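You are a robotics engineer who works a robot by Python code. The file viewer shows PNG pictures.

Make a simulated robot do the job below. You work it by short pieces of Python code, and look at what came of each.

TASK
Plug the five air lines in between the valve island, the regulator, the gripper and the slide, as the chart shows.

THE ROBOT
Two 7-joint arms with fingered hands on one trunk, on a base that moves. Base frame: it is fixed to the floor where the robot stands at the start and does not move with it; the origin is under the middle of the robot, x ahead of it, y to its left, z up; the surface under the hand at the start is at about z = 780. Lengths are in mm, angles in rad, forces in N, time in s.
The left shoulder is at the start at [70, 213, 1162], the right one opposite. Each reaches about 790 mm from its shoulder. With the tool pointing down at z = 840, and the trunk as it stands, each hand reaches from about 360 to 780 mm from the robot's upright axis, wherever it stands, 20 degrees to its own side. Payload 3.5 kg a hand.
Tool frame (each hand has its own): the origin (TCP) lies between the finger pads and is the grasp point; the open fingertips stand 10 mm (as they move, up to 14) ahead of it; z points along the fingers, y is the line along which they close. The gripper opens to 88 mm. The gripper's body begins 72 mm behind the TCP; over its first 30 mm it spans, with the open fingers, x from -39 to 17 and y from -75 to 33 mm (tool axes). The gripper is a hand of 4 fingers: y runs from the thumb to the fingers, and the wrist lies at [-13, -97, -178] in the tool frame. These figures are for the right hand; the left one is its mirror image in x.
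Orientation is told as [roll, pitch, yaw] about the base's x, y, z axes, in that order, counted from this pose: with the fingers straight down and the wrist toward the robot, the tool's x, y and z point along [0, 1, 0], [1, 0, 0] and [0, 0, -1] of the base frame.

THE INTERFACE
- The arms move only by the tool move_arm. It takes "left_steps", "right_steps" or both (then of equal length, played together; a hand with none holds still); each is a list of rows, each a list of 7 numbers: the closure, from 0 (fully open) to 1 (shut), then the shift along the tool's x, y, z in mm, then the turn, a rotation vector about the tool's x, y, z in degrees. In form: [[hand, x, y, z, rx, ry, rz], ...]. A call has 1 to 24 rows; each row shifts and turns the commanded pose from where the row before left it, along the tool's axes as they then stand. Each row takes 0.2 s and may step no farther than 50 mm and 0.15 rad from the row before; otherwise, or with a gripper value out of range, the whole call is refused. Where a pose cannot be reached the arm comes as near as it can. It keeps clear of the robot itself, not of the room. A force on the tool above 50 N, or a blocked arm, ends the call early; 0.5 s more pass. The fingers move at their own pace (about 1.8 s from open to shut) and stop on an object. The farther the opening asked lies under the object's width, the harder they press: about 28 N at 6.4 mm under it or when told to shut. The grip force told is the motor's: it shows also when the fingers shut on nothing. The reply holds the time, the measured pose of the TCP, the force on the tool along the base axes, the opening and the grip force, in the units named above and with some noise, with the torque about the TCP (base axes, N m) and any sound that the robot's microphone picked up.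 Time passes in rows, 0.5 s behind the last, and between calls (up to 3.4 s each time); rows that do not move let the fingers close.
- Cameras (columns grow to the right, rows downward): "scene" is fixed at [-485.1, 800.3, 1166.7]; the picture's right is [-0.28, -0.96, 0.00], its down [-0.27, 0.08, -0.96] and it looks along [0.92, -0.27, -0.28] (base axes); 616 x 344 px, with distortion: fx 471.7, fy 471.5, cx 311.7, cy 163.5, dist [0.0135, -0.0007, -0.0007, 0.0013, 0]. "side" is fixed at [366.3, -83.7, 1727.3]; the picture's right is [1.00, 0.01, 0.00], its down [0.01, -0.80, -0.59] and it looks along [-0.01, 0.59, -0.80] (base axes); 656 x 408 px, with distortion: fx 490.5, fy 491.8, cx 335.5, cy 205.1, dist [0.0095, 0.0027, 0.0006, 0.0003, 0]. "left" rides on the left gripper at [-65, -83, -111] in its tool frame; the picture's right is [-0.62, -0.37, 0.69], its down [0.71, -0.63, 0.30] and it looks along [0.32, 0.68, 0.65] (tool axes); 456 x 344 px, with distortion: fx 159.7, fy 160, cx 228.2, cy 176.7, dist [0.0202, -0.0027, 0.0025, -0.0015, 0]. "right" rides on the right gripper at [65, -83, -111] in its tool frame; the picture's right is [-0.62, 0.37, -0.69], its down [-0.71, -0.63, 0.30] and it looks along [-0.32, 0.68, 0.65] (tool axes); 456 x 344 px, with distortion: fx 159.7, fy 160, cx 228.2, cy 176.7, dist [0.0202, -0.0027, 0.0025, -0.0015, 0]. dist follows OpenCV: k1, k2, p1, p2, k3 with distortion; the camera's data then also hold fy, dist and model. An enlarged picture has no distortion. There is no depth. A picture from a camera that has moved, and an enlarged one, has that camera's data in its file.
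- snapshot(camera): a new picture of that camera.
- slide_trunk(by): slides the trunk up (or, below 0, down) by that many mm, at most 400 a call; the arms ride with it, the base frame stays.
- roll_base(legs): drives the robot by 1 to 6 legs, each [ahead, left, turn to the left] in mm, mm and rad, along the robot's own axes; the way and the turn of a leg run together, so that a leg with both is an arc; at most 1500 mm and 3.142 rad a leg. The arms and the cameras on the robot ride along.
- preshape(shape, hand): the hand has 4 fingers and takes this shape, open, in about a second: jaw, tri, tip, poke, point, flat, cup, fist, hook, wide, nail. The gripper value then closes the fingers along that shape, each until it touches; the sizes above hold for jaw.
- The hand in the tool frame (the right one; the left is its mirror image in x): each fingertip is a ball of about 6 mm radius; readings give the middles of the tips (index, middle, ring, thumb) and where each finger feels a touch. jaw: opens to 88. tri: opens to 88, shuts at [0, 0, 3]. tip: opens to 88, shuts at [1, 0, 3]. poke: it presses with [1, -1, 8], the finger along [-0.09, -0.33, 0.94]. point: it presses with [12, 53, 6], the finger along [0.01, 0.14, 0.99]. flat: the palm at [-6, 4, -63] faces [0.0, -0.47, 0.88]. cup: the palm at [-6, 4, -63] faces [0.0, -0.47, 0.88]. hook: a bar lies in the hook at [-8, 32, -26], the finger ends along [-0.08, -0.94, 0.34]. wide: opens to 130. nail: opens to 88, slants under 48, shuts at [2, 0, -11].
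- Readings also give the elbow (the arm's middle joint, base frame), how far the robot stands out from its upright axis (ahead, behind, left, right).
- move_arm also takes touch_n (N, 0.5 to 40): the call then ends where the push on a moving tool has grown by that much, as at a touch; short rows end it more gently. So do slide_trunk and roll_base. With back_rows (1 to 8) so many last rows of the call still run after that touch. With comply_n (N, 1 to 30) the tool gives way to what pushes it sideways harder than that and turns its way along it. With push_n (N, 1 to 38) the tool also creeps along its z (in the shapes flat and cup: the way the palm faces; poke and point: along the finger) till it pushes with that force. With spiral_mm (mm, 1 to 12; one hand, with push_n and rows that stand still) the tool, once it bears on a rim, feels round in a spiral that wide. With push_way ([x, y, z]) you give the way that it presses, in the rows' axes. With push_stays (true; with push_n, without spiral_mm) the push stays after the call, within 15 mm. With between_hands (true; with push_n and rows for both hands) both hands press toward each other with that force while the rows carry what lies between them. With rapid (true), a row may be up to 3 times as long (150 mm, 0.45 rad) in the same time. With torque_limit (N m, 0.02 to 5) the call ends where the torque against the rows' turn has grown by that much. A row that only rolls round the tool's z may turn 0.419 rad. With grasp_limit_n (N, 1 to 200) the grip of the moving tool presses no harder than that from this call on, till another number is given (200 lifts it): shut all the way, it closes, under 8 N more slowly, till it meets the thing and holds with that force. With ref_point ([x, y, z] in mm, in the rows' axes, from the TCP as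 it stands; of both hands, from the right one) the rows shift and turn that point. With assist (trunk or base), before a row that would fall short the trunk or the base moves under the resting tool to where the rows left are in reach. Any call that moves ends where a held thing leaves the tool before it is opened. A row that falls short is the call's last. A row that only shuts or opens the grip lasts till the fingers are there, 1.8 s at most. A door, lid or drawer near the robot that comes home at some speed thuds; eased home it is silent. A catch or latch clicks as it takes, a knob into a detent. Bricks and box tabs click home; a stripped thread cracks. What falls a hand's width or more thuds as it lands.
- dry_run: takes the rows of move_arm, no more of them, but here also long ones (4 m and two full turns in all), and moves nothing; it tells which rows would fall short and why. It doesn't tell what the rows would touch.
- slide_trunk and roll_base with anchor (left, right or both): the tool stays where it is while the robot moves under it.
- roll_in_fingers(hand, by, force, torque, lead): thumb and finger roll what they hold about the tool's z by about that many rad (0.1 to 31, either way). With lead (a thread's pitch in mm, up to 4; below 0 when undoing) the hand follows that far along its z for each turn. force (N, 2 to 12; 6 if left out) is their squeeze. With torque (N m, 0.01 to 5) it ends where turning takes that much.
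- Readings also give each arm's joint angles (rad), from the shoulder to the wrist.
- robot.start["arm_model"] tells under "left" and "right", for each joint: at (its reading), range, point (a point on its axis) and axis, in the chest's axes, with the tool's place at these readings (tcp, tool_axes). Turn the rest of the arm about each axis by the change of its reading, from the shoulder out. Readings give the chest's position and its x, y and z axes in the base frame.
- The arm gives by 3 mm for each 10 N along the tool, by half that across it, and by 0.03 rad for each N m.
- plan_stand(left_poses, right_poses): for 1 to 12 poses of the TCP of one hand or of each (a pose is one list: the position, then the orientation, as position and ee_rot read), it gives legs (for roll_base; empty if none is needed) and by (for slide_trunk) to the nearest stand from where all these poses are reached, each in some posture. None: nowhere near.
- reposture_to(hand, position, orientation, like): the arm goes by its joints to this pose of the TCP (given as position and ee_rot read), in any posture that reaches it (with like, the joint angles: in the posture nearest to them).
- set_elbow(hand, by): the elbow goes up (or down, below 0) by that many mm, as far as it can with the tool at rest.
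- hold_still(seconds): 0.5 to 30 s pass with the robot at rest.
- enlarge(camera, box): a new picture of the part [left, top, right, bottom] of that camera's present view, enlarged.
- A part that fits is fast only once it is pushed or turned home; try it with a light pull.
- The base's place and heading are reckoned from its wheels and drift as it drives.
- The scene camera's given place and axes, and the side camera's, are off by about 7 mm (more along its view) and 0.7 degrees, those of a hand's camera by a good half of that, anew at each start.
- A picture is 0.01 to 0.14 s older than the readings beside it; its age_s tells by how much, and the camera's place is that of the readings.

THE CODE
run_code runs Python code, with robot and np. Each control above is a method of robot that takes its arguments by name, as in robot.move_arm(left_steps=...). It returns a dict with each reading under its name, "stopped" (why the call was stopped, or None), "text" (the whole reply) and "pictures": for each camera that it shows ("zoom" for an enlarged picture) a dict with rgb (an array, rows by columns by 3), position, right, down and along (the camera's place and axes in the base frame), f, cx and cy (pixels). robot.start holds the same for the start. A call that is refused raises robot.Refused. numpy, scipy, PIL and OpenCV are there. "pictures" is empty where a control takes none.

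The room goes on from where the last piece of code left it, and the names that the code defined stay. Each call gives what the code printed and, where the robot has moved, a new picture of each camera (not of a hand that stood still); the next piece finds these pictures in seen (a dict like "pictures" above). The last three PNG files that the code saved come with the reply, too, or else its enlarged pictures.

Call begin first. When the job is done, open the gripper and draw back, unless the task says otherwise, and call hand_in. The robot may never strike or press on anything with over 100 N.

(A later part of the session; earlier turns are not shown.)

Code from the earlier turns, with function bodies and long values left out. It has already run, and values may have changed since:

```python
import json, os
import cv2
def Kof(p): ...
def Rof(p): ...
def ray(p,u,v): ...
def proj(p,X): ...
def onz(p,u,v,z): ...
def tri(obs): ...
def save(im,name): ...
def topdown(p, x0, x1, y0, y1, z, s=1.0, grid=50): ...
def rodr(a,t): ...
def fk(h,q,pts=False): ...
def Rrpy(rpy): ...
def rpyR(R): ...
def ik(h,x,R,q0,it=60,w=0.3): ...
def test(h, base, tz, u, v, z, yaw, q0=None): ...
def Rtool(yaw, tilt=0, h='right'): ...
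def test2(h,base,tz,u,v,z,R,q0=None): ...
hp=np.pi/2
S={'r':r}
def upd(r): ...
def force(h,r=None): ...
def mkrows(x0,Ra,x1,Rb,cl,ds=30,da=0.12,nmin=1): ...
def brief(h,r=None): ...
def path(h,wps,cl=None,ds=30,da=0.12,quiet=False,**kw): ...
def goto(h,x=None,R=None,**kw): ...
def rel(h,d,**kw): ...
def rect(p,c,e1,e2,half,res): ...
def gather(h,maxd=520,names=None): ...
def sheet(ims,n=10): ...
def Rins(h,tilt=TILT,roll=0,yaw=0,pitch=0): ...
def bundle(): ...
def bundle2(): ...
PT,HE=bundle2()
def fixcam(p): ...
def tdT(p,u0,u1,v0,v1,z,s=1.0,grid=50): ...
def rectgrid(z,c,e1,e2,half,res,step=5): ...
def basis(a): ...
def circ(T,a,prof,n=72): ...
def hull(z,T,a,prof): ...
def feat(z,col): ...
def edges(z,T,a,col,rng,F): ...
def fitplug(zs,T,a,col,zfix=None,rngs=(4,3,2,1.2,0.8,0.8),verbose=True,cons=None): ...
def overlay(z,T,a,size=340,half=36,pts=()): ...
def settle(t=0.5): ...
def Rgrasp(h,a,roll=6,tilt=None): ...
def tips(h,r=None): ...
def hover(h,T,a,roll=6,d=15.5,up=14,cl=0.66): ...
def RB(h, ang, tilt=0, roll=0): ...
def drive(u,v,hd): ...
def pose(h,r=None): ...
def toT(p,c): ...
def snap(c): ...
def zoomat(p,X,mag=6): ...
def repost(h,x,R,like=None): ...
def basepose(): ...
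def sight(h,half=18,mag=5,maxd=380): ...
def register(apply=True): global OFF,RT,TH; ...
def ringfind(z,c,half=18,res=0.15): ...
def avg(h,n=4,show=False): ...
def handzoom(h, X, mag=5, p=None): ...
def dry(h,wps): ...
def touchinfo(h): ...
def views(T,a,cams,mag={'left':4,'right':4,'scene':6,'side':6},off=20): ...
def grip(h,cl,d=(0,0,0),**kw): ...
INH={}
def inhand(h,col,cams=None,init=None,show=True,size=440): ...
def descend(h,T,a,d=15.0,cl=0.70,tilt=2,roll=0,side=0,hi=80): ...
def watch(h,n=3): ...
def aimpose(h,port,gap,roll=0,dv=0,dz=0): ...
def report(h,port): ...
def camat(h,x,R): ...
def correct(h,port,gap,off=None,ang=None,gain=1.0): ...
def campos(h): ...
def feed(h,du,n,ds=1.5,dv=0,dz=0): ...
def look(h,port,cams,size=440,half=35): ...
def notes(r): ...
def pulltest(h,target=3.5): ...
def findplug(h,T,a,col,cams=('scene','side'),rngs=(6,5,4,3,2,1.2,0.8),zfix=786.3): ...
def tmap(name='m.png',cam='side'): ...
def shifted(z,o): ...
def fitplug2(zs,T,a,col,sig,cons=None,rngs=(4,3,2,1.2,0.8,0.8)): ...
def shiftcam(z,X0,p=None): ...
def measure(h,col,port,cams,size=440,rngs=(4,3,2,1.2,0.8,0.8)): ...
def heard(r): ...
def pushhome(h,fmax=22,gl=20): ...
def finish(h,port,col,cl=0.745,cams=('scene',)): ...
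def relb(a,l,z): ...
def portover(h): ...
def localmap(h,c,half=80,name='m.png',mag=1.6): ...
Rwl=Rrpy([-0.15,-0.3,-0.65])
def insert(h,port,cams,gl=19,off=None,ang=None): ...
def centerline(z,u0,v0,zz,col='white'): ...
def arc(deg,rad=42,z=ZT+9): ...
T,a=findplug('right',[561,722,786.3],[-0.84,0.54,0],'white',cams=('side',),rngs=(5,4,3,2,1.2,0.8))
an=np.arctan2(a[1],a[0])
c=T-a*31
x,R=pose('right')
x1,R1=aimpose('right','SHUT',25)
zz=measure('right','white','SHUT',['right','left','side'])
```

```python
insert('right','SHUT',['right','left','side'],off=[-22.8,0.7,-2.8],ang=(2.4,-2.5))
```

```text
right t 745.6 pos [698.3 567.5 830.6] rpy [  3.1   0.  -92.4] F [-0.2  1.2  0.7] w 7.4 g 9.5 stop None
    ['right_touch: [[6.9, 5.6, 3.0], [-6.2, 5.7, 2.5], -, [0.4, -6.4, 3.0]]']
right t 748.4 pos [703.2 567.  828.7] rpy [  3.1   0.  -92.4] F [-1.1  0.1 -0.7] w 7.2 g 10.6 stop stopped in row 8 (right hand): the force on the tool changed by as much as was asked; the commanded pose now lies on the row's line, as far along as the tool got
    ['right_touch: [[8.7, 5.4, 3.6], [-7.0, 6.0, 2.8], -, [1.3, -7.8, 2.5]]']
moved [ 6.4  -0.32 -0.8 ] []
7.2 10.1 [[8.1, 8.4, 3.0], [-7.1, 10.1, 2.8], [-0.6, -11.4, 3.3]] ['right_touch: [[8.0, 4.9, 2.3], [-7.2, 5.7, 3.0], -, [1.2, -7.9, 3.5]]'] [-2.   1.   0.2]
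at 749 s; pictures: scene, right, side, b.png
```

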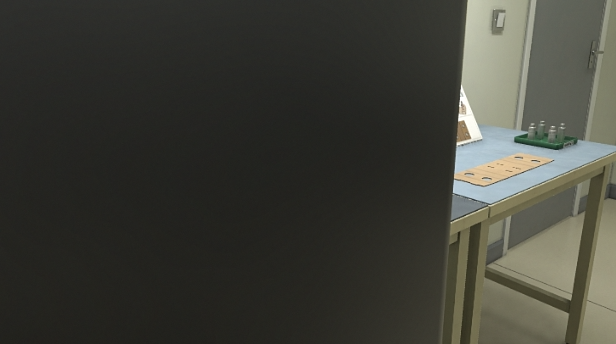

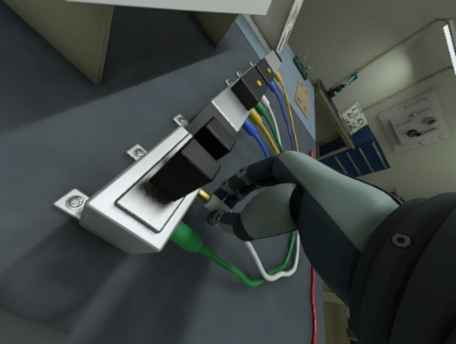

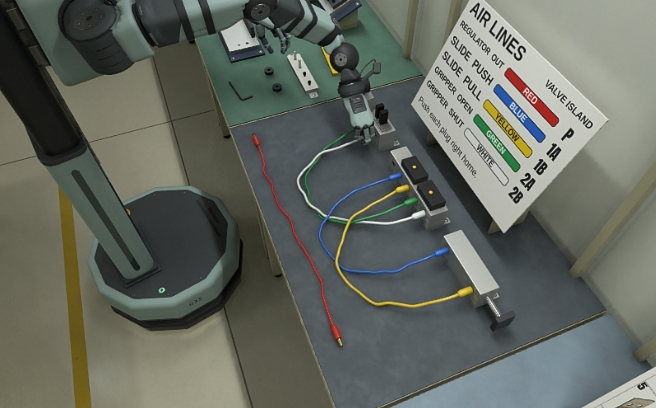

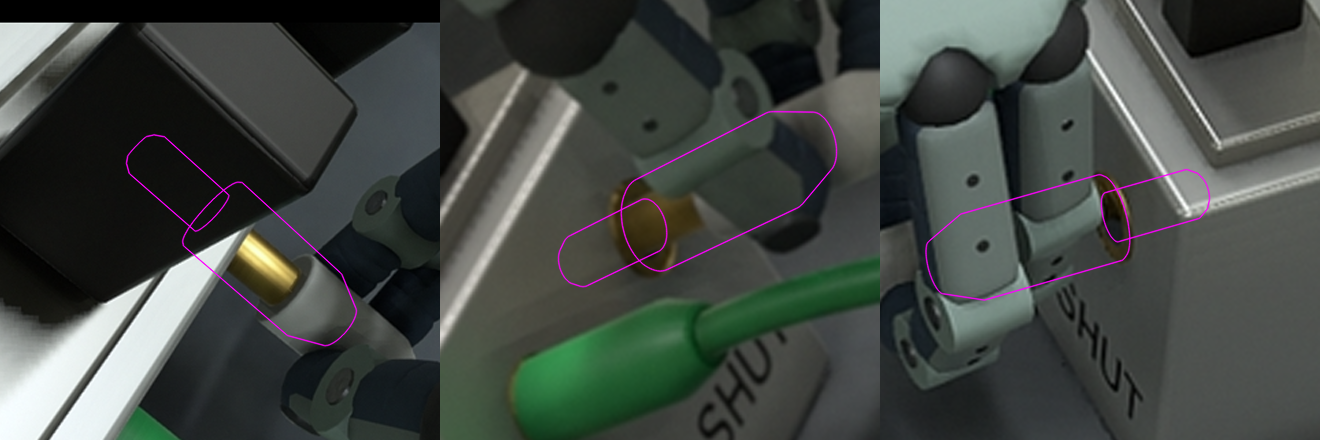

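```python
def close_look(h,port,cams,half=16):
    ims=[]
    for c in cams:
        z=zoomat(snap(c),PT[port],6); mmpx=((PT[port]-z['position'])@z['along'])/z['f']; cc=proj(z,PT[port]+[-4,0,0])[0]; k=440/(2*half/mmpx)
        M=np.array([[k,0,220-k*cc[0]],[0,k,220-k*cc[1]]]); im=cv2.warpAffine(z['rgb'],M,(440,440),flags=cv2.INTER_CUBIC); im=np.clip(im.astype(np.float32)*1.7,0,255).astype(np.uint8)
        t=np.linspace(0,2*np.pi,60)
        for rad in(7.5,): 
            uv=proj(z,PT[port]+np.stack([0*t,rad*np.cos(t),rad*np.sin(t)],1))*k+M[:,2]; cv2.polylines(im,[(uv*8).astype(np.int32)],True,(0,255,255),1,cv2.LINE_AA,3)
        ims.append(im)
    return np.hstack(ims)
save(close_look('right','SHUT',['right','left','side']),'b.png')
rel('right',[-8,0,0],ds=2,quiet=True); settle()
zz=measure('right','white','SHUT',['right','left','side'],rngs=(3,2,1.2,0.8,0.8))
```

```text
ring left OUT [0.   1.28 0.33] 0.96
ring side P [ 0.   -0.24  0.19] 0.89
n [59, 39, 34] offs [[-1.19, -1.51], [0.17, 0.04], [-0.34, 0.21]]
in tool [35.11  1.77  4.72] [1.    0.005 0.013] yc -0.2
tip-port [-6.57 -1.02  2.28] yaw -2.8 pitch 2.3
at 751 s; pictures: scene, right, side, b.png, a.png
```

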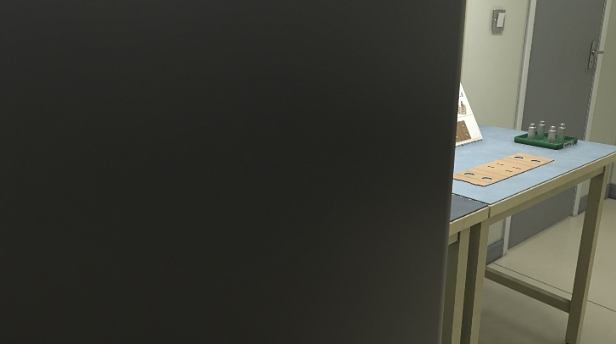

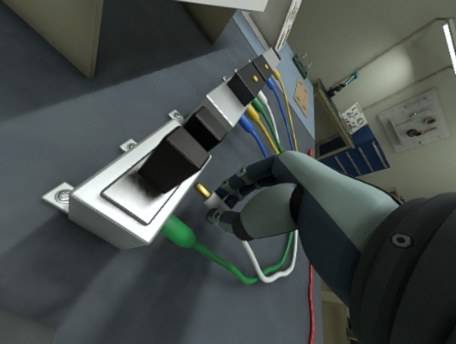

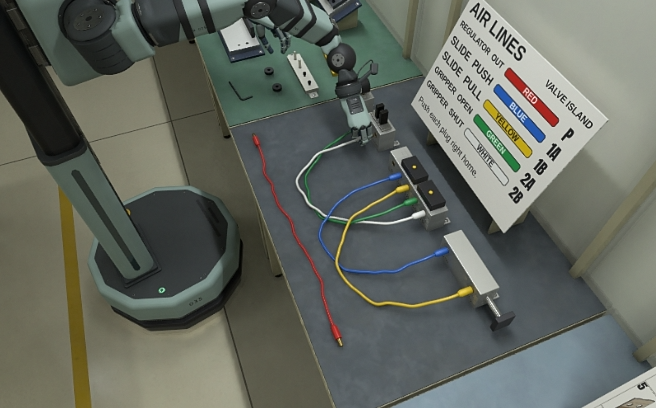

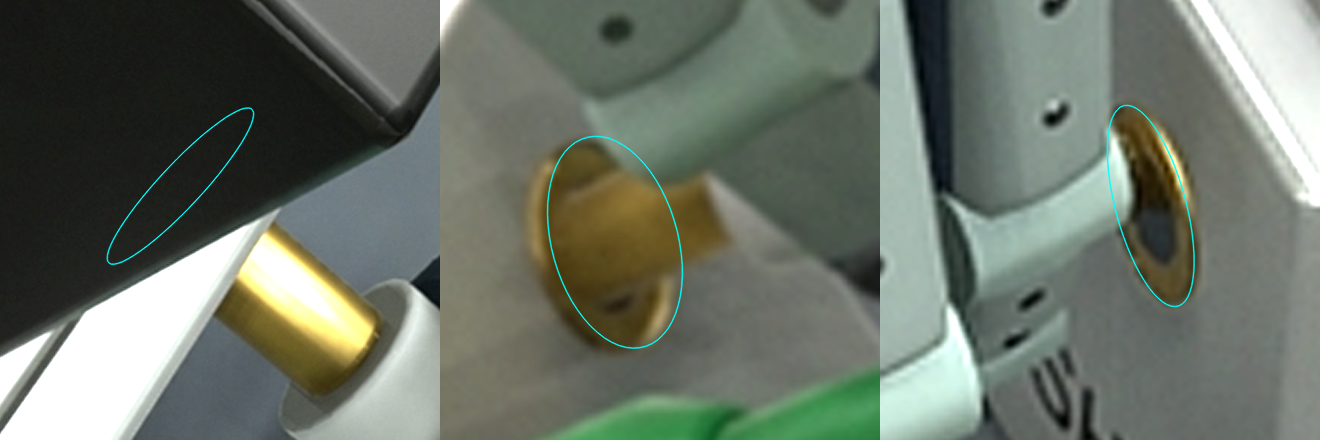

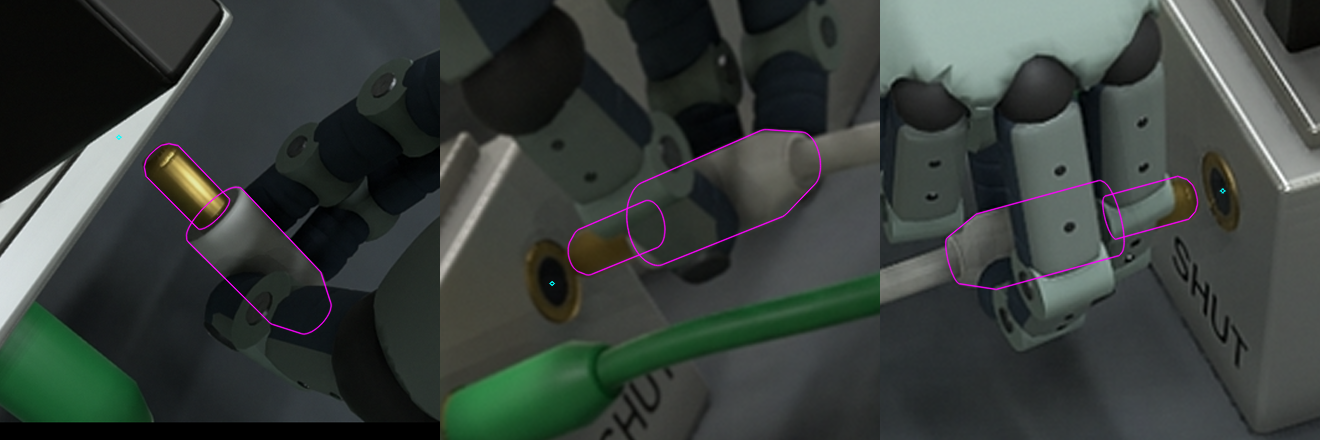

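```python
insert('right','SHUT',['right','left','side'],off=[-6.8,-0.5,2.1],ang=(-2.0,2.0))
```

```text
right t 751.3 pos [698.5 565.5 828.2] rpy [  1.1  -0.2 -90.4] F [0.6 0.1 0.5] w 7.7 g 10.3 stop None
    ['right_touch: [[8.0, 6.1, 2.9], [-6.6, 6.0, 3.4], -, [2.0, -7.1, 3.0]]']
right t 754.4 pos [708.1 567.1 828.9] rpy [  1.3  -0.1 -90.6] F [-1.2 -3.  -0.3] w 7.6 g 9.7 stop stopped in row 10 (right hand): the force on the tool changed by as much as was asked; the commanded pose now lies on the row's line, as far along as the tool got
    ['right_touch: [[7.8, 5.3, 3.2], [-6.8, 5.8, 3.2], -, [0.6, -7.8, 3.2]]']
moved [11.84  0.6  -1.  ] []
7.6 9.9 [[7.8, 8.7, 3.1], [-7.1, 10.1, 2.8], [0.8, -11.0, 3.1]] ['right_touch: [[7.4, 6.3, 3.0], [-7.2, 6.0, 3.1], -, [1.2, -7.6, 3.0]]'] [-2.5 -0.9 -0.9]
right t 756.9 pos [712.9 566.9 829.9] rpy [  1.3  -0.1 -90.6] F [-3.2 -1.1  0.3] w 7.1 g 18.5 stop None
    ['right_touch: [[8.2, 6.3, 3.4], [-6.0, 7.6, 3.3], -, [-0.4, -7.0, 2.5]]']
[[7.9, 9.0, 4.1], [-6.0, 10.0, 3.1], [-21.6, -4.1, -54.8], [0.6, -10.1, 2.1]] ['right_touch: [[8.2, 6.3, 3.4], [-6.0, 7.6, 3.3], -, [-0.4, -7.0, 2.5]]']
0 [-3.9 -2.1  0. ] [ 6.5 -0.8 -0.9] 6.8 []
1 [-6.7 -0.6  0.1] [ 6.8 -1.8 -1.4] 6.6 []
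2 [-7.5 -0.5  0.1] [ 7.1 -0.8 -0.5] 6.6 []
3 [-10.5  -1.3   0.1] [ 9.7 -1.3 -0.1] 6.5 []
4 [-11.3  -1.    0.5] [ 9.9 -1.8 -1.1] 6.7 []
5 [-12.7  -0.8   0.3] [10.7 -1.5 -1.5] 6.7 []
6 [-12.8  -0.3   0. ] [10.7 -1.5 -1.5] 6.7 []
7 [-10.8  -1.    1.2] [14.  -0.4 -1.2] 5.7 ['heard: snap']
['heard: snap']
at 766 s; pictures: scene, right, side, b.png, a.png
```

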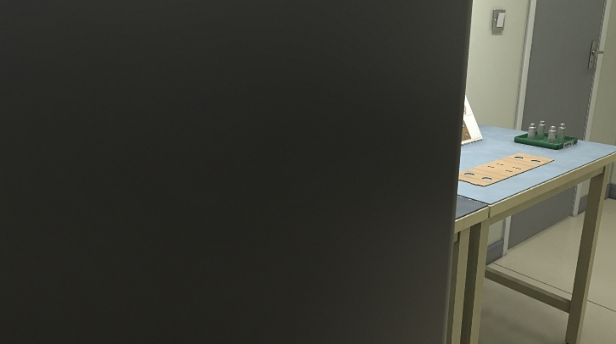

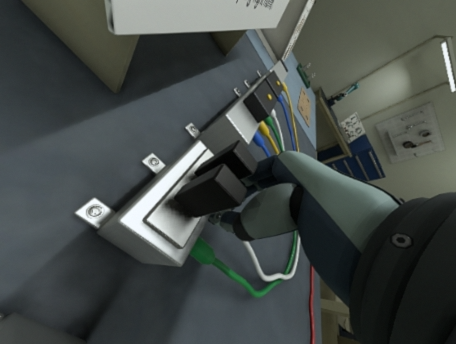

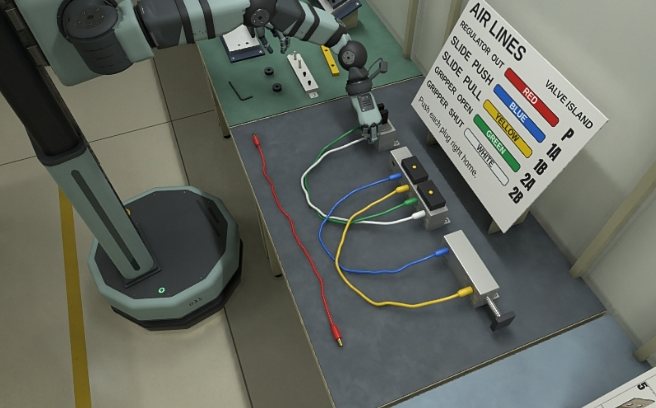

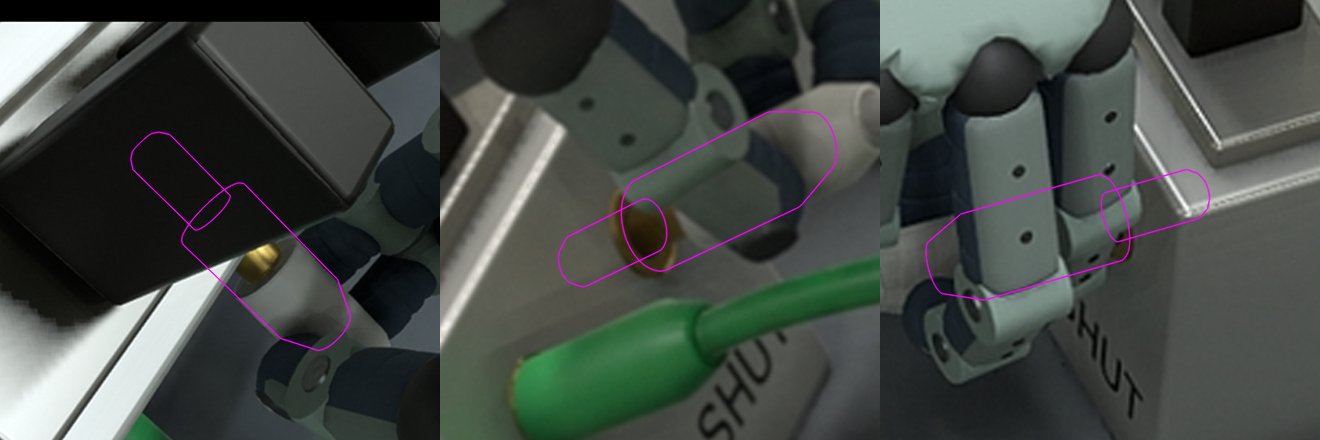

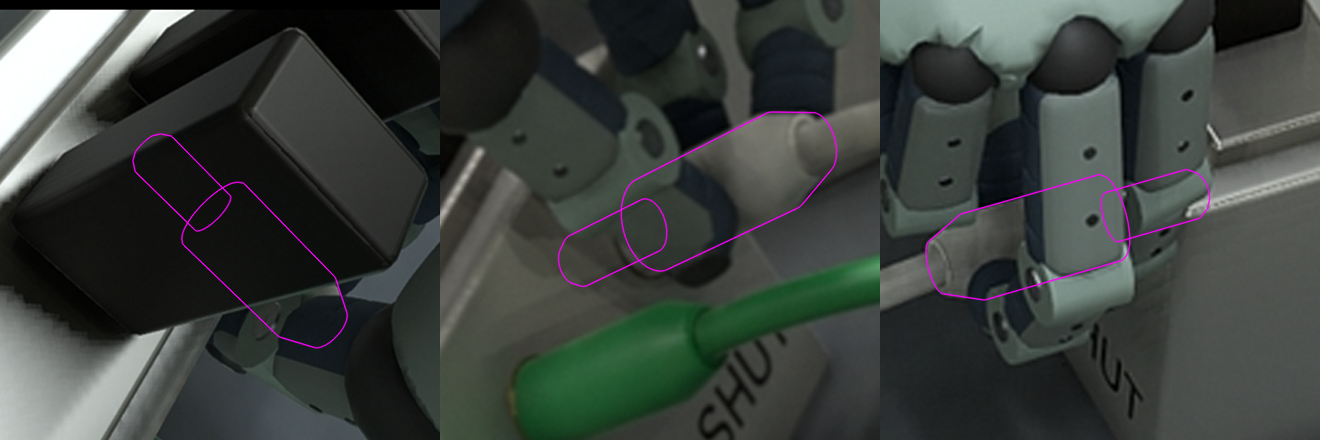

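```python
finish('right','SHUT','white',cams=('left','side'))
goto('left',[500,1130,980],Rwl,ds=25,quiet=True)
path('right',[([620,580,900],RB('right',0.6)),([520,620,880],RB('right',hp))],ds=25,da=0.1,cl=0.71); settle()
T,a=findplug('right',[452,725,786.3],[0,1,0],'red',cams=('side',),rngs=(8,6,5,4,3,2,1.2,0.8))
an=np.arctan2(a[1],a[0]); c=T-a*31
dry('right',[([c[0],c[1],850],RB('right',an)),([c[0],c[1],788],RB('right',an)),([c[0],c[1],850],RB('right',an)),([560,720,860],RB('right',0.8)),([680,700,830],RB('right',0)),([724,700,827],RB('right',0))])
print(S['r']['trunk travel left (down, up)'])
```

```text
pull [-1.1 -0.4  0.1] [721.3 566.5 828.5]
pull [ 4.3  0.6 -0.6] [718.9 567.1 829.9]
right t 771.6 pos [719.1 567.  830.5] rpy [  1.2  -0.1 -90.5] F [-1.  -0.6 -0.5] w 23.7 g 0.0 stop None
[[6.9, 16.2, 2.9], [-8.6, 17.5, 2.2], [-21.6, -5.6, -47.0], [-0.5, -18.3, 2.4]] []
[]
[]
right t 774.3 pos [704.2 565.9 893.3] rpy [  1.2  -0.1 -90.5] F [-0.1 -0.   0.1] w 23.7 g 0.0 stop None
[]
right t 782.1 pos [519.3 620.  879.5] rpy [-0.1  0.2 -0.1] F [0.2 0.7 0.6] w 25.4 g 0.1 stop None
tip [450.98 722.9  785.75] yaw 89.9 pitch 0.5 n [164] med 0.18
tip [452.39 721.4  786.28] yaw 89.1 pitch -0.2 n [105] med 0.14
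right hand would fall short: row 1, 2, 3, 4 (row 1: joint 4 at its end (1 is at the shoulder); short by 62.0 mm and 0.0 rad; another posture of the arm reaches the last pose; with assist the robot looks for a place from which the rows are in reach)
[-729.0, 111.0]
at 783 s; pictures: scene, right, left, side, b.png, a.png
```

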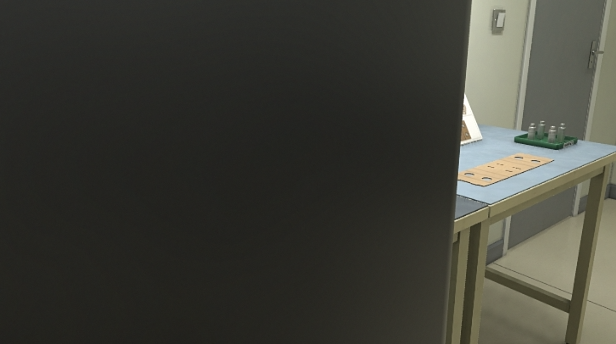

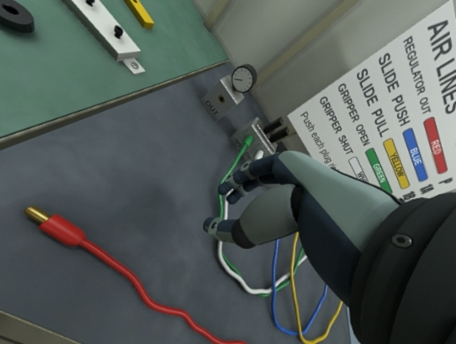

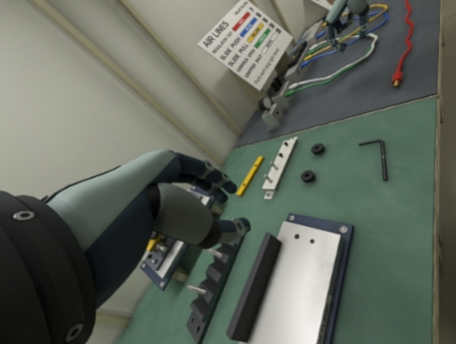

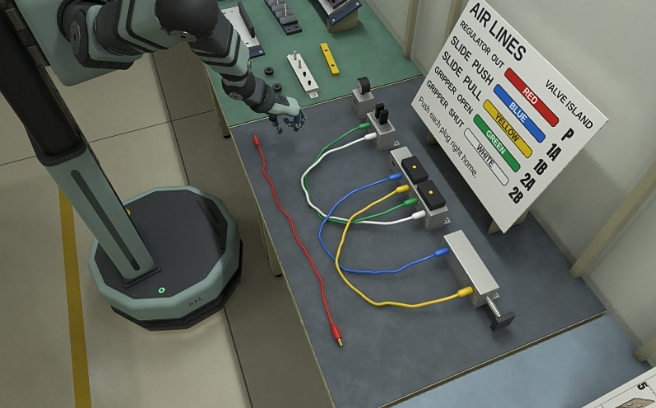

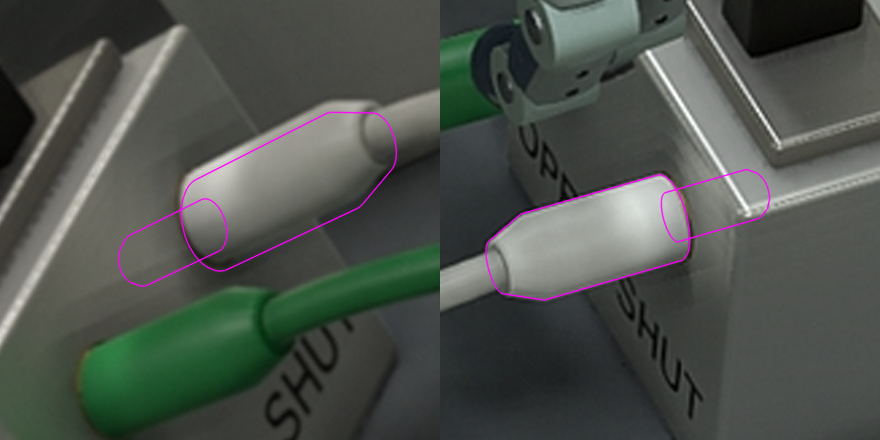

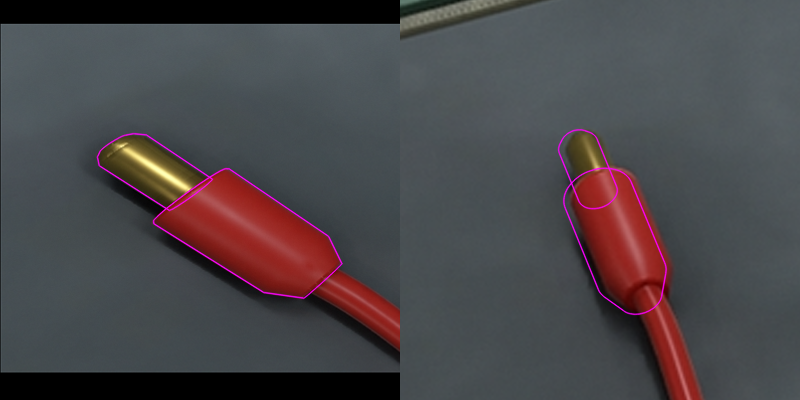

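```python
r=upd(robot.slide_trunk(by=100)); brief('right'); print(r['trunk travel left (down, up)'])
dry('right',[([520,660,850],RB('right',an)),([c[0],c[1],835],RB('right',an)),([c[0],c[1],788],RB('right',an)),([c[0]+10,c[1],830],RB('right',an)),([560,720,860],RB('right',0.8)),([680,700,830],RB('right',0)),([724,700,827],RB('right',0))])
```

```text
right t 784.4 pos [521.  620.1 979.4] rpy [ 0.1  0.2 -0.1] F [ 0.4 -0.1 -0.3] w 25.4 g 0.0 stop None
[-829.0, 11.0]
every row is in reach
at 784 s; pictures: scene, right, left, side
```

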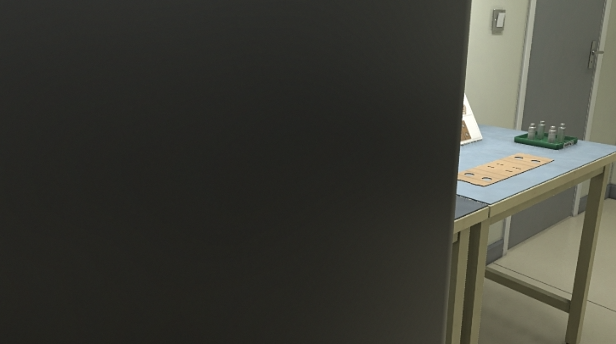

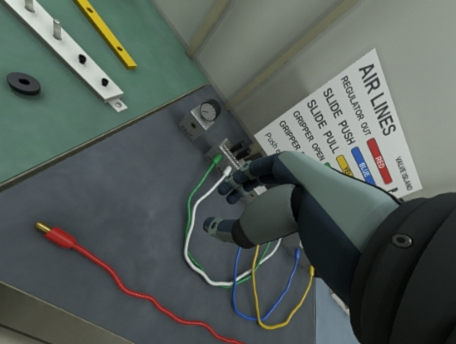

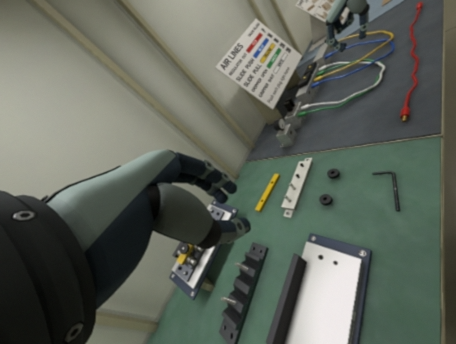

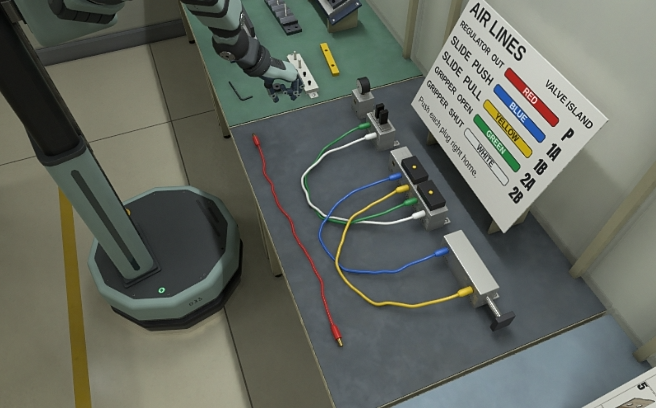

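```python
path('right',[([520,660,860],RB('right',an)),([465,665,840],RB('right',an))],ds=20); settle()
T,a=findplug('right',T,a,'red',cams=(),rngs=(4,3,2,1.2,0.8)); os.replace('a.png','b.png')
descend('right',T,a,d=15,cl=0.70,hi=40); print(touchinfo('right'))
zz=views(T,a,['right','side']); save(np.hstack([overlay(z,T,a,440,45,tips('right')) for z in zz]),'a.png')
```

```text
right t 787.0 pos [465.6 666.2 841.3] rpy [-0.1  0.2 -0.1] F [0.2 0.7 0.6] w 25.4 g 0.1 stop None
tip [450.98 722.98 785.87] yaw 90.5 pitch 0.8 n [136] med 0.2
right t 795.0 pos [451.7 692.7 791.5] rpy [ 2.6 -0.1  0.4] F [0.5 0.4 0.9] w 26.8 g 0.0 stop stopped in row 15 (right hand): the force on the tool changed by as much as was asked; the commanded pose now lies on the row's line, as far along as the tool got
    ['right_touch: [-, [-10.3, 18.0, 10.1], -, -]']
aim [451.2 691.9 791. ]
[[470.6 700.6 788.5]
 [470.8 686.6 788.5]
 [446.2 668.9 837.5]
 [432.2 692.3 789.1]]
['right_touch: [-, [-10.3, 18.0, 10.1], -, -]']
at 795 s; pictures: scene, right, side, b.png, a.png
```

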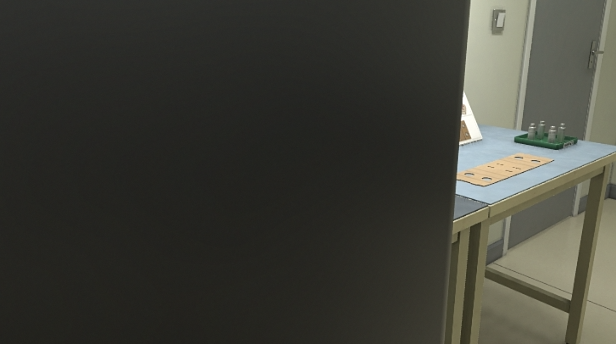

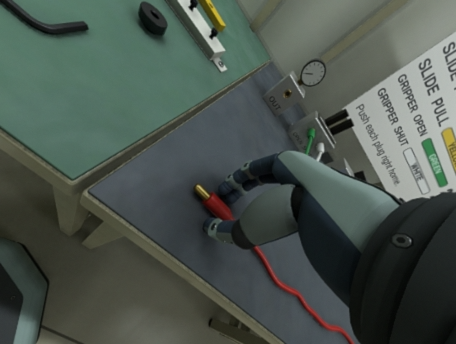

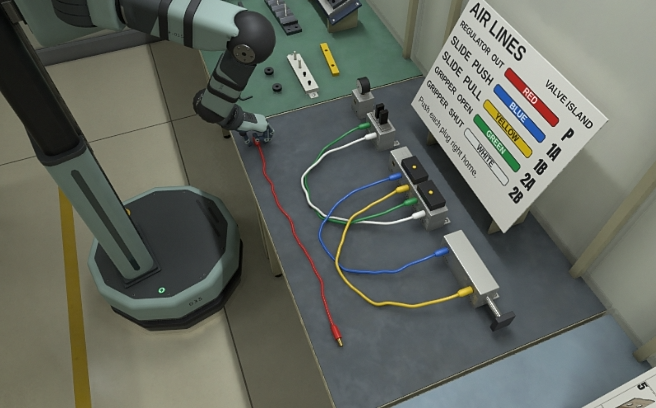

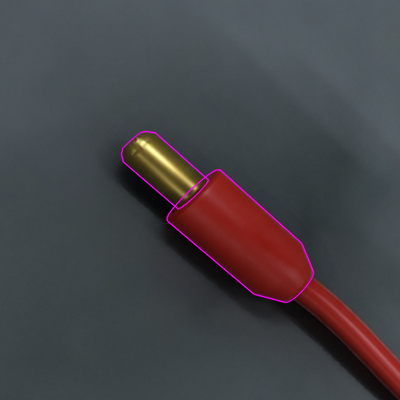

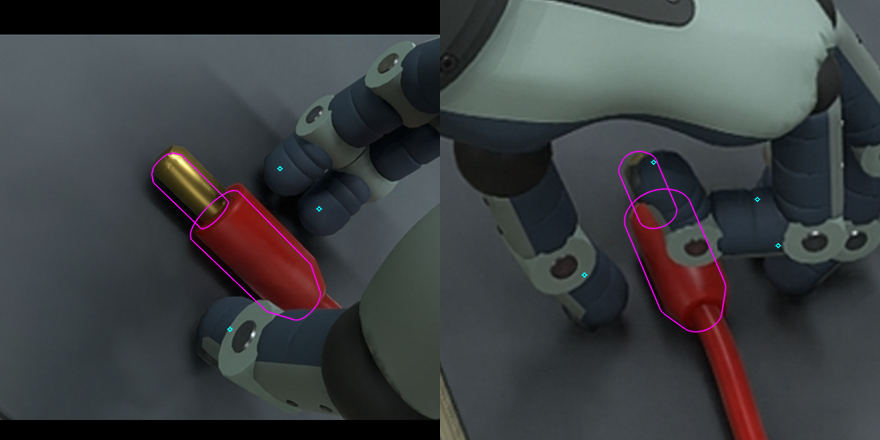

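```python
grip('right',1.0,grasp_limit_n=10)
rel('right',[3,0,12],ds=4,quiet=True); watch('right',1)
INH['right']=(np.array([31.5,0,5.5]),np.array([1,0,0.01]))
x,R=pose('right'); x1,R1=aimpose('right','OUT',25)
path('right',[(x+[15,15,25],R),([520,760,845],RB('right',1.1)),([620,750,845],RB('right',0.3)),(x1+[-15,5,10],R1),(x1,R1)],ds=12,da=0.06)
dry('left',[([575,1000,905],Rwl)])
goto('left',[575,1000,905],Rwl,ds=25,quiet=True); settle()
zz=measure('right','red','OUT',['right','left','side']); watch('right',1)
```

```text
right t 796.6 pos [451.  692.4 791.3] rpy [ 2.6 -0.1  0.4] F [-0.7  0.2  2.3] w 7.7 g 9.7 stop None
    ['right_touch: [[7.3, 6.8, 4.0], [-7.6, 6.0, 3.9], -, [0.1, -7.6, 3.3]]']
[[7.0, 9.7, 3.5], [-7.9, 10.2, 2.7], [-20.9, -7.0, -49.8], [0.1, -12.2, 2.8]] ['right_touch: [[7.3, 6.8, 4.0], [-7.6, 6.0, 3.9], -, [0.1, -7.6, 3.3]]']
7.2 10.1 [[7.0, 9.7, 3.5], [-8.2, 9.8, 4.1], [0.1, -12.2, 2.8]] ['right_touch: [[7.8, 7.1, 3.6], [-8.2, 6.8, 3.8], -, [0.5, -8.3, 3.2]]'] [0.6 0.1 0.2]
right t 807.1 pos [681.6 700.6 828.3] rpy [  0.5   0.  -89.5] F [-0.7 -0.7  0. ] w 8.5 g 10.4 stop None
    ['right_touch: [[6.0, 5.7, 3.6], [-7.1, 5.5, 5.0], -, [0.1, -6.7, 4.1]]']
every row is in reach
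ring left OUT [0.   2.72 0.57] 0.95
ring side OUT [ 0.   -0.28  0.29] 0.87
n [103, 87, 41] offs [[-0.78, -1.57], [0.52, 0.2], [0.26, 0.6]]
in tool [35.14 -1.12  5.78] [ 0.996 -0.057 -0.065] yc -1.4
tip-port [-21.05   0.96   0.17] yaw 3.8 pitch 4.3
8.5 6.8 [[7.5, 9.0, 2.5], [-8.0, 9.5, 2.9], [-1.0, -11.4, 2.7]] ['right_touch: [[7.2, 5.6, 4.2], [-5.7, 6.1, 5.4], -, [-0.4, -8.5, 4.3]]'] [ 0.8 -0.7  0.1]
at 811 s; pictures: scene, right, left, side, a.png
```

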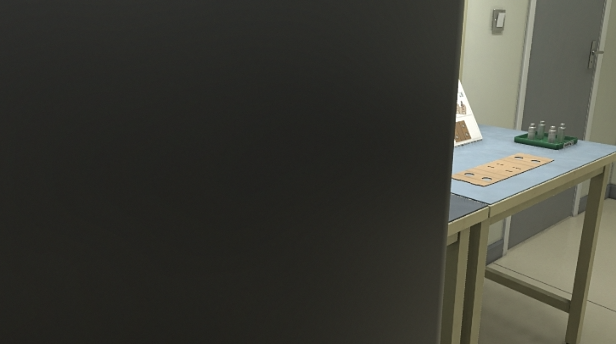

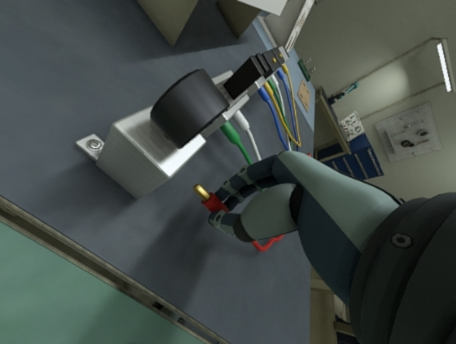

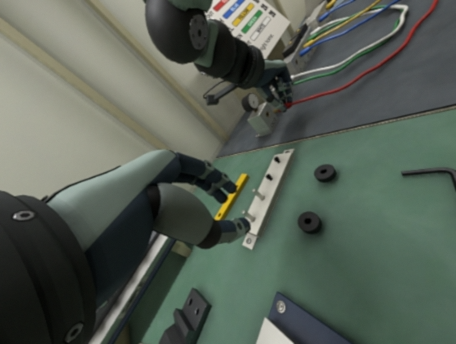

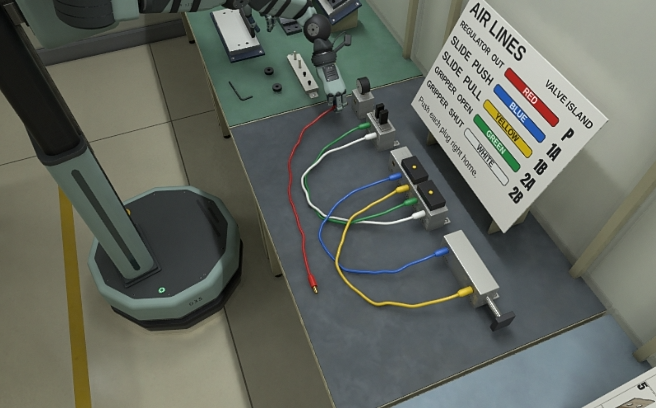

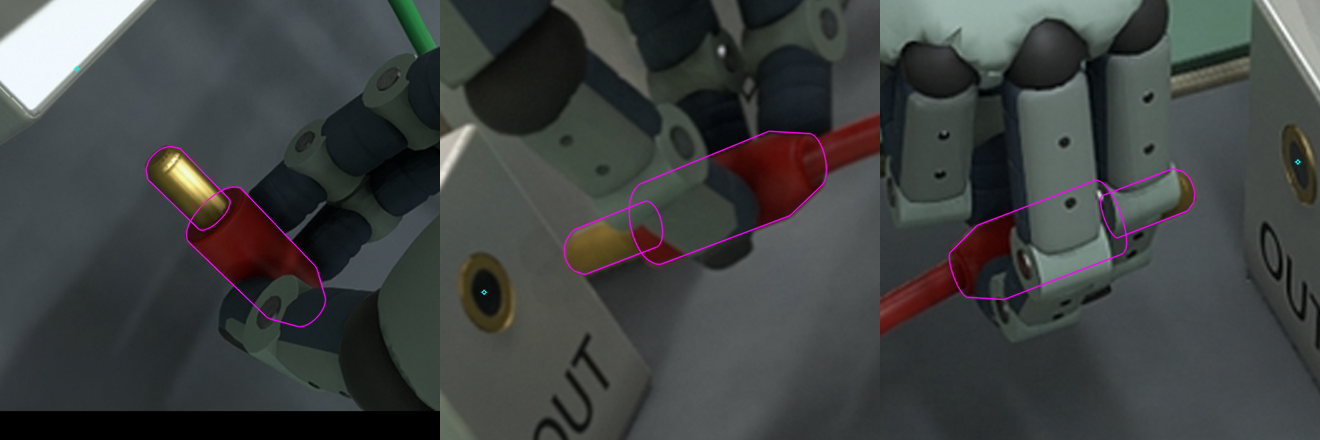

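```python
correct('right','OUT',8,off=np.array([-21.3,1.2,0.2]),ang=(3.3,3.0)); settle()
zz=measure('right','red','OUT',['right','left','side'],rngs=(3,2,1.2,0.8,0.8)); watch('right',1)
```

```text
right t 812.5 pos [693.4 700.  829.7] rpy [ -2.5  -0.2 -93.1] F [ 0.1  0.2 -0.5] w 6.7 g 6.9 stop None
    ['right_touch: [[7.0, 6.1, 4.8], [-6.6, 5.9, 4.2], -, [-0.2, -7.3, 5.1]]']
ring left OUT [0.   2.89 0.68] 0.88
ring side P [ 0.   -0.05 -0.09] 0.88
n [102, 80, 43] offs [[-1.51, -1.21], [0.5, -0.17], [0.06, 0.65]]
in tool [36.07 -1.11  4.9 ] [ 0.996 -0.034 -0.079] yc -0.5
tip-port [-7.67 -2.47  0.53] yaw -1.0 pitch 2.1
6.8 6.8 [[7.5, 9.0, 2.5], [-8.0, 9.5, 2.9], [0.1, -10.2, 3.6]] ['right_touch: [[7.0, 6.0, 5.1], [-6.7, 5.6, 5.6], -, [0.0, -7.5, 3.6]]'] [ 0.5 -0.1 -1.3]
at 814 s; pictures: scene, right, side, a.png
```

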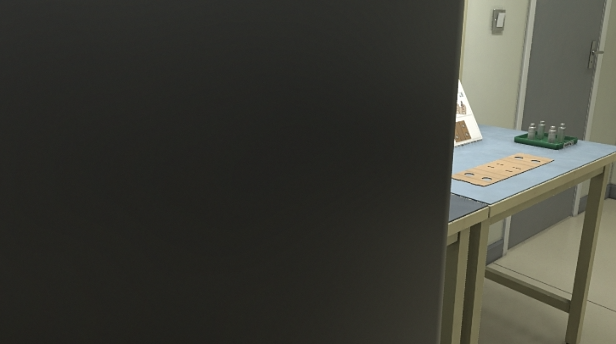

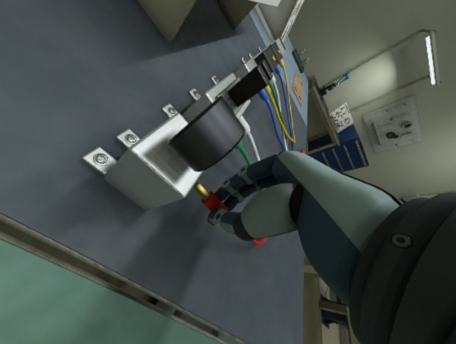

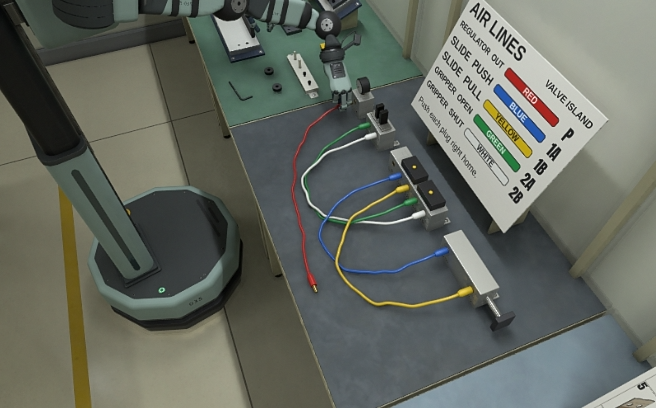

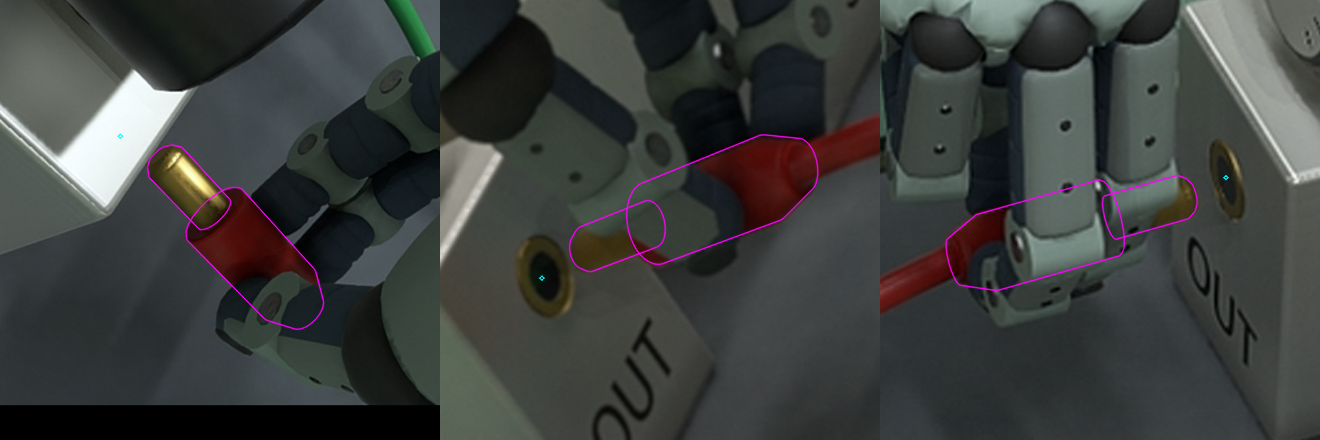

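```python
insert('right','OUT',['right','left','side'],off=[-8.0,-1.8,0.6],ang=(-0.7,0.5))
```

```text
right t 814.7 pos [695.6 700.1 828.8] rpy [ -3.   -0.3 -92.2] F [ 0.   0.  -0.9] w 8.2 g 6.8 stop None
    ['right_touch: [[7.1, 5.4, 4.0], [-6.3, 6.0, 4.9], -, [0.2, -6.3, 3.6]]']
right t 818.6 pos [706.3 702.9 830.8] rpy [ -3.   -0.3 -92.2] F [-1.5  0.2 -0.5] w 7.9 g 9.9 stop stopped in row 10 (right hand): the force on the tool changed by as much as was asked; the commanded pose now lies on the row's line, as far along as the tool got
    ['right_touch: [[7.3, 5.3, 3.6], [-6.8, 4.5, 5.2], -, [0.0, -7.4, 3.5]]']
moved [11.09  0.18 -0.1 ] []
7.9 10.0 [[6.8, 9.7, 3.5], [-7.0, 8.9, 2.3], [0.7, -9.7, 2.0]] ['right_touch: [[6.8, 5.0, 4.3], [-6.6, 5.2, 5.6], -, [0.2, -6.8, 4.0]]'] [-1.3  0.1 -0.1]
right t 821.2 pos [711.3 700.2 831. ] rpy [ -3.   -0.3 -92.2] F [-3.9 -0.1  1.3] w 7.3 g 18.5 stop None
    ['right_touch: [[5.8, 4.6, 4.3], [-7.7, 4.7, 4.7], -, [-1.3, -6.3, 3.8]]']
[[5.8, 7.8, 3.0], [-9.2, 8.0, 2.8], [-21.2, -2.5, -55.4], [-0.7, -9.1, 2.4]] ['right_touch: [[5.8, 4.6, 4.3], [-7.7, 4.7, 4.7], -, [-1.3, -6.3, 3.8]]']
0 [-3.9  0.2  1.5] [4.7 0.1 0. ] 7.3 []
1 [-7.9 -1.   1.3] [5.8 0.7 0.4] 6.5 []
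2 [-7.4 -0.5  2.1] [ 6.5  0.5 -0.2] 6.5 []
3 [-7.5 -0.8  1.9] [ 8.4 -0.6  0.1] 5.4 []
4 [-8.7 -2.   2.1] [ 8.2 -0.7 -0.2] 6.2 []
5 [-10.7  -0.8   3.2] [ 9.8  0.1 -1.1] 6.4 []
6 [-12.5   0.1   1.8] [11.6  0.6 -0.2] 6.4 []
7 [-13.7  -0.4   2.8] [12.3  0.8 -0.3] 6.4 []
8 [-11.1   0.4   1.9] [13.  -0.6  1.1] 6.3 []
9 [-10.3   1.    1.1] [13.4 -0.7  1.3] 6.3 ['heard: snap']
['heard: snap']
at 833 s; pictures: scene, right, side, b.png, a.png
```

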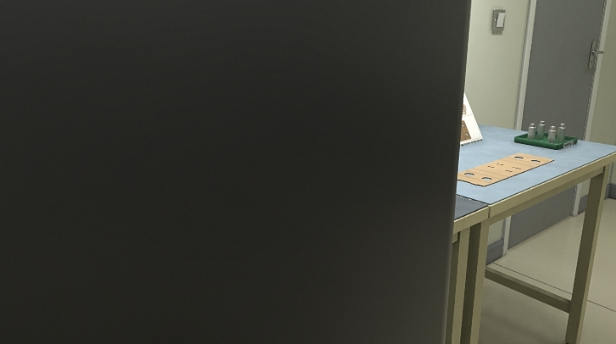

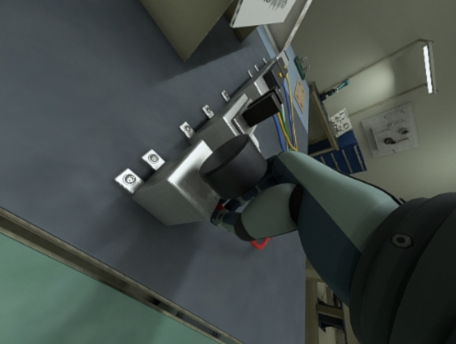

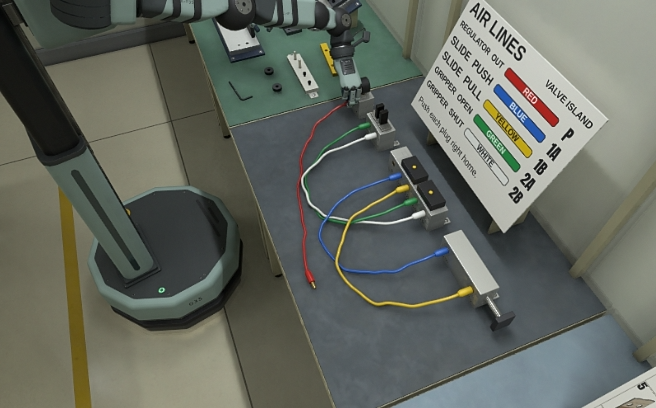

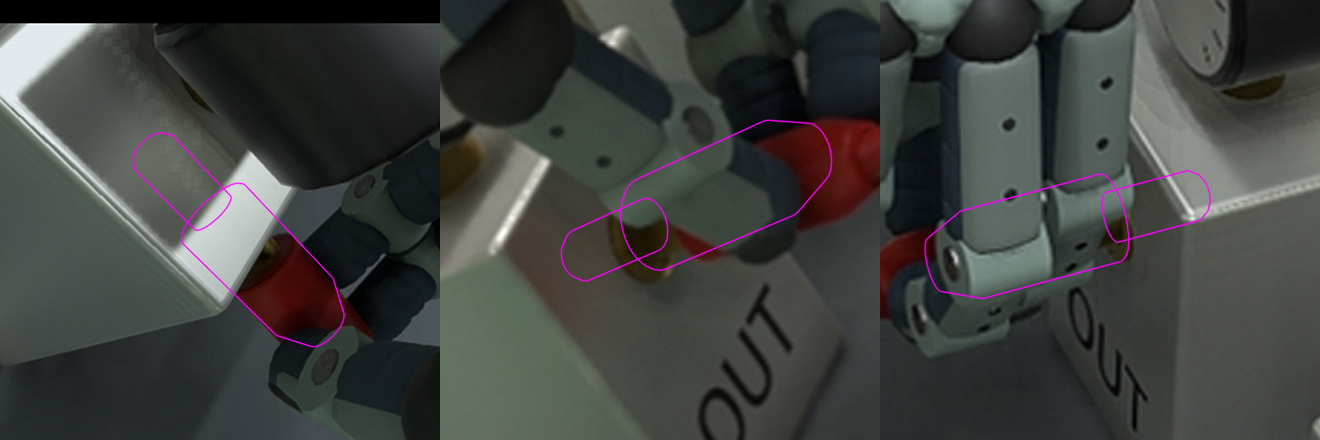

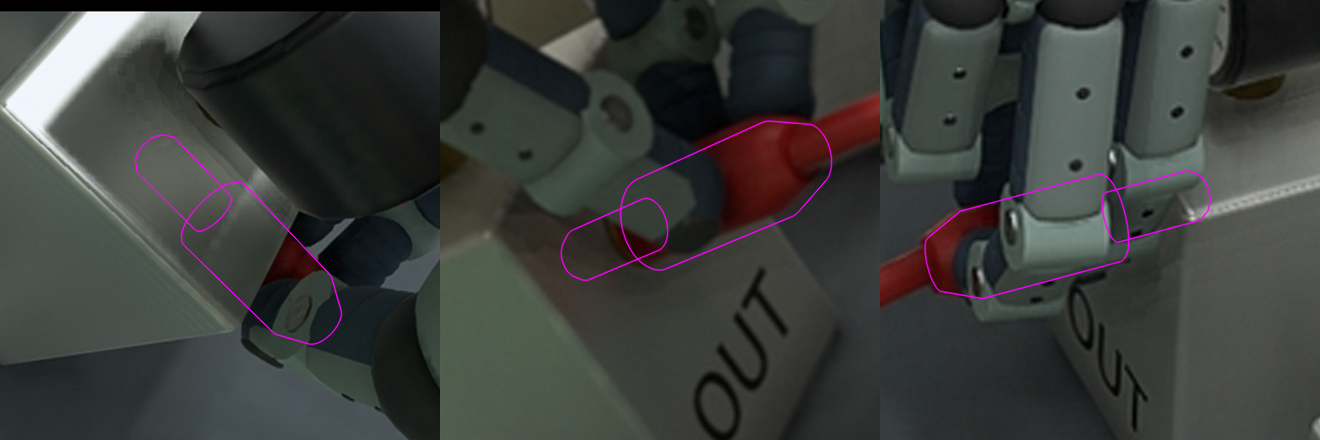

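```python
finish('right','OUT','red',cams=('left','side'))
goto('left',[450,1200,1050],Rtool(0.1,0,'left'),ds=25,quiet=True)
path('right',[([640,680,930],RB('right',0.6)),([590,620,1030],RB('right',hp+0.1))],ds=25,da=0.1,cl=0.71); settle()
tmap()
pd=snap('side'); t1=onz(pd,315,289,786.3); t2=onz(pd,309,276,786.3); print(t1,t2)
for bv in [20,80,140]:
  for hd in [0,-0.2]:
    for tz in [40,100]:
        ms=[]
        for u,v,z,an in [(425,275,790,-hp),(425,275,850,-hp),(680,460,827,0),(724,460,827,0),(700,460,895,0)]:
            q,e,m,P=test2('left',(72,bv,hd),tz,u,v,z,RB('left',an),[1.9,0.3,0,1.4,0,0,0]); ms.append(round(float(m),2) if e<0.5 else -round(e))
        print(bv,hd,tz,ms)
```

```text
pull [-3.7  0.6  1. ] [721.4 701.8 831.7]
pull [2.1 0.4 0.6] [719.5 701.8 833.3]
pull [3.  1.1 1. ] [719.5 701.8 833.2]
pull [3.3 1.  0. ] [719.1 701.3 833.1]
pull [4.1 1.5 0.7] [718.9 701.1 833.1]
right t 841.4 pos [719.1 703.  834.7] rpy [ -2.9  -0.3 -92.2] F [ 0.2 -0.3 -0.4] w 23.1 g 0.1 stop None
[[7.6, 17.9, 3.1], [-8.5, 16.3, 2.4], [-20.7, -6.0, -46.9], [-0.6, -19.1, 1.4]] []
[]
[]
right t 844.7 pos [700.4 701.4 896.8] rpy [ -3.   -0.3 -92.3] F [ 0.   0.8 -0.7] w 23.1 g 0.1 stop None
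[]
right t 852.6 pos [ 590.1  619.  1030.3] rpy [ 0.1 -0.4  5.8] F [-0.6  0.8  0.6] w 25.9 g 0.1 stop None
[446.844 229.758 786.3  ] [445.53  263.555 786.3  ]
20 0 40 [0.27, 0.1, 0.5, -35, 0.48]
20 0 100 [0.47, 0.27, -19, -63, -3]
20 -0.2 40 [0.2, 0.01, 0.78, 0.42, 0.76]
20 -0.2 100 [0.43, 0.2, 0.56, -29, 0.66]
80 0 40 [0.24, 0.07, 0.4, -23, 0.38]
80 0 100 [0.44, 0.24, 0.24, -48, 0.39]
80 -0.2 40 [0.16, -23, 0.69, 0.54, 0.65]
80 -0.2 100 [0.37, 0.16, 0.67, -7, 0.66]
140 0 40 [0.29, 0.11, 0.28, -16, 0.27]
140 0 100 [0.48, 0.29, 0.29, -43, 0.27]
140 -0.2 40 [0.19, -13, 0.57, 0.51, 0.54]
140 -0.2 100 [0.38, 0.19, 0.55, 0.27, 0.55]
at 853 s; pictures: scene, right, left, side, b.png, m.png
```

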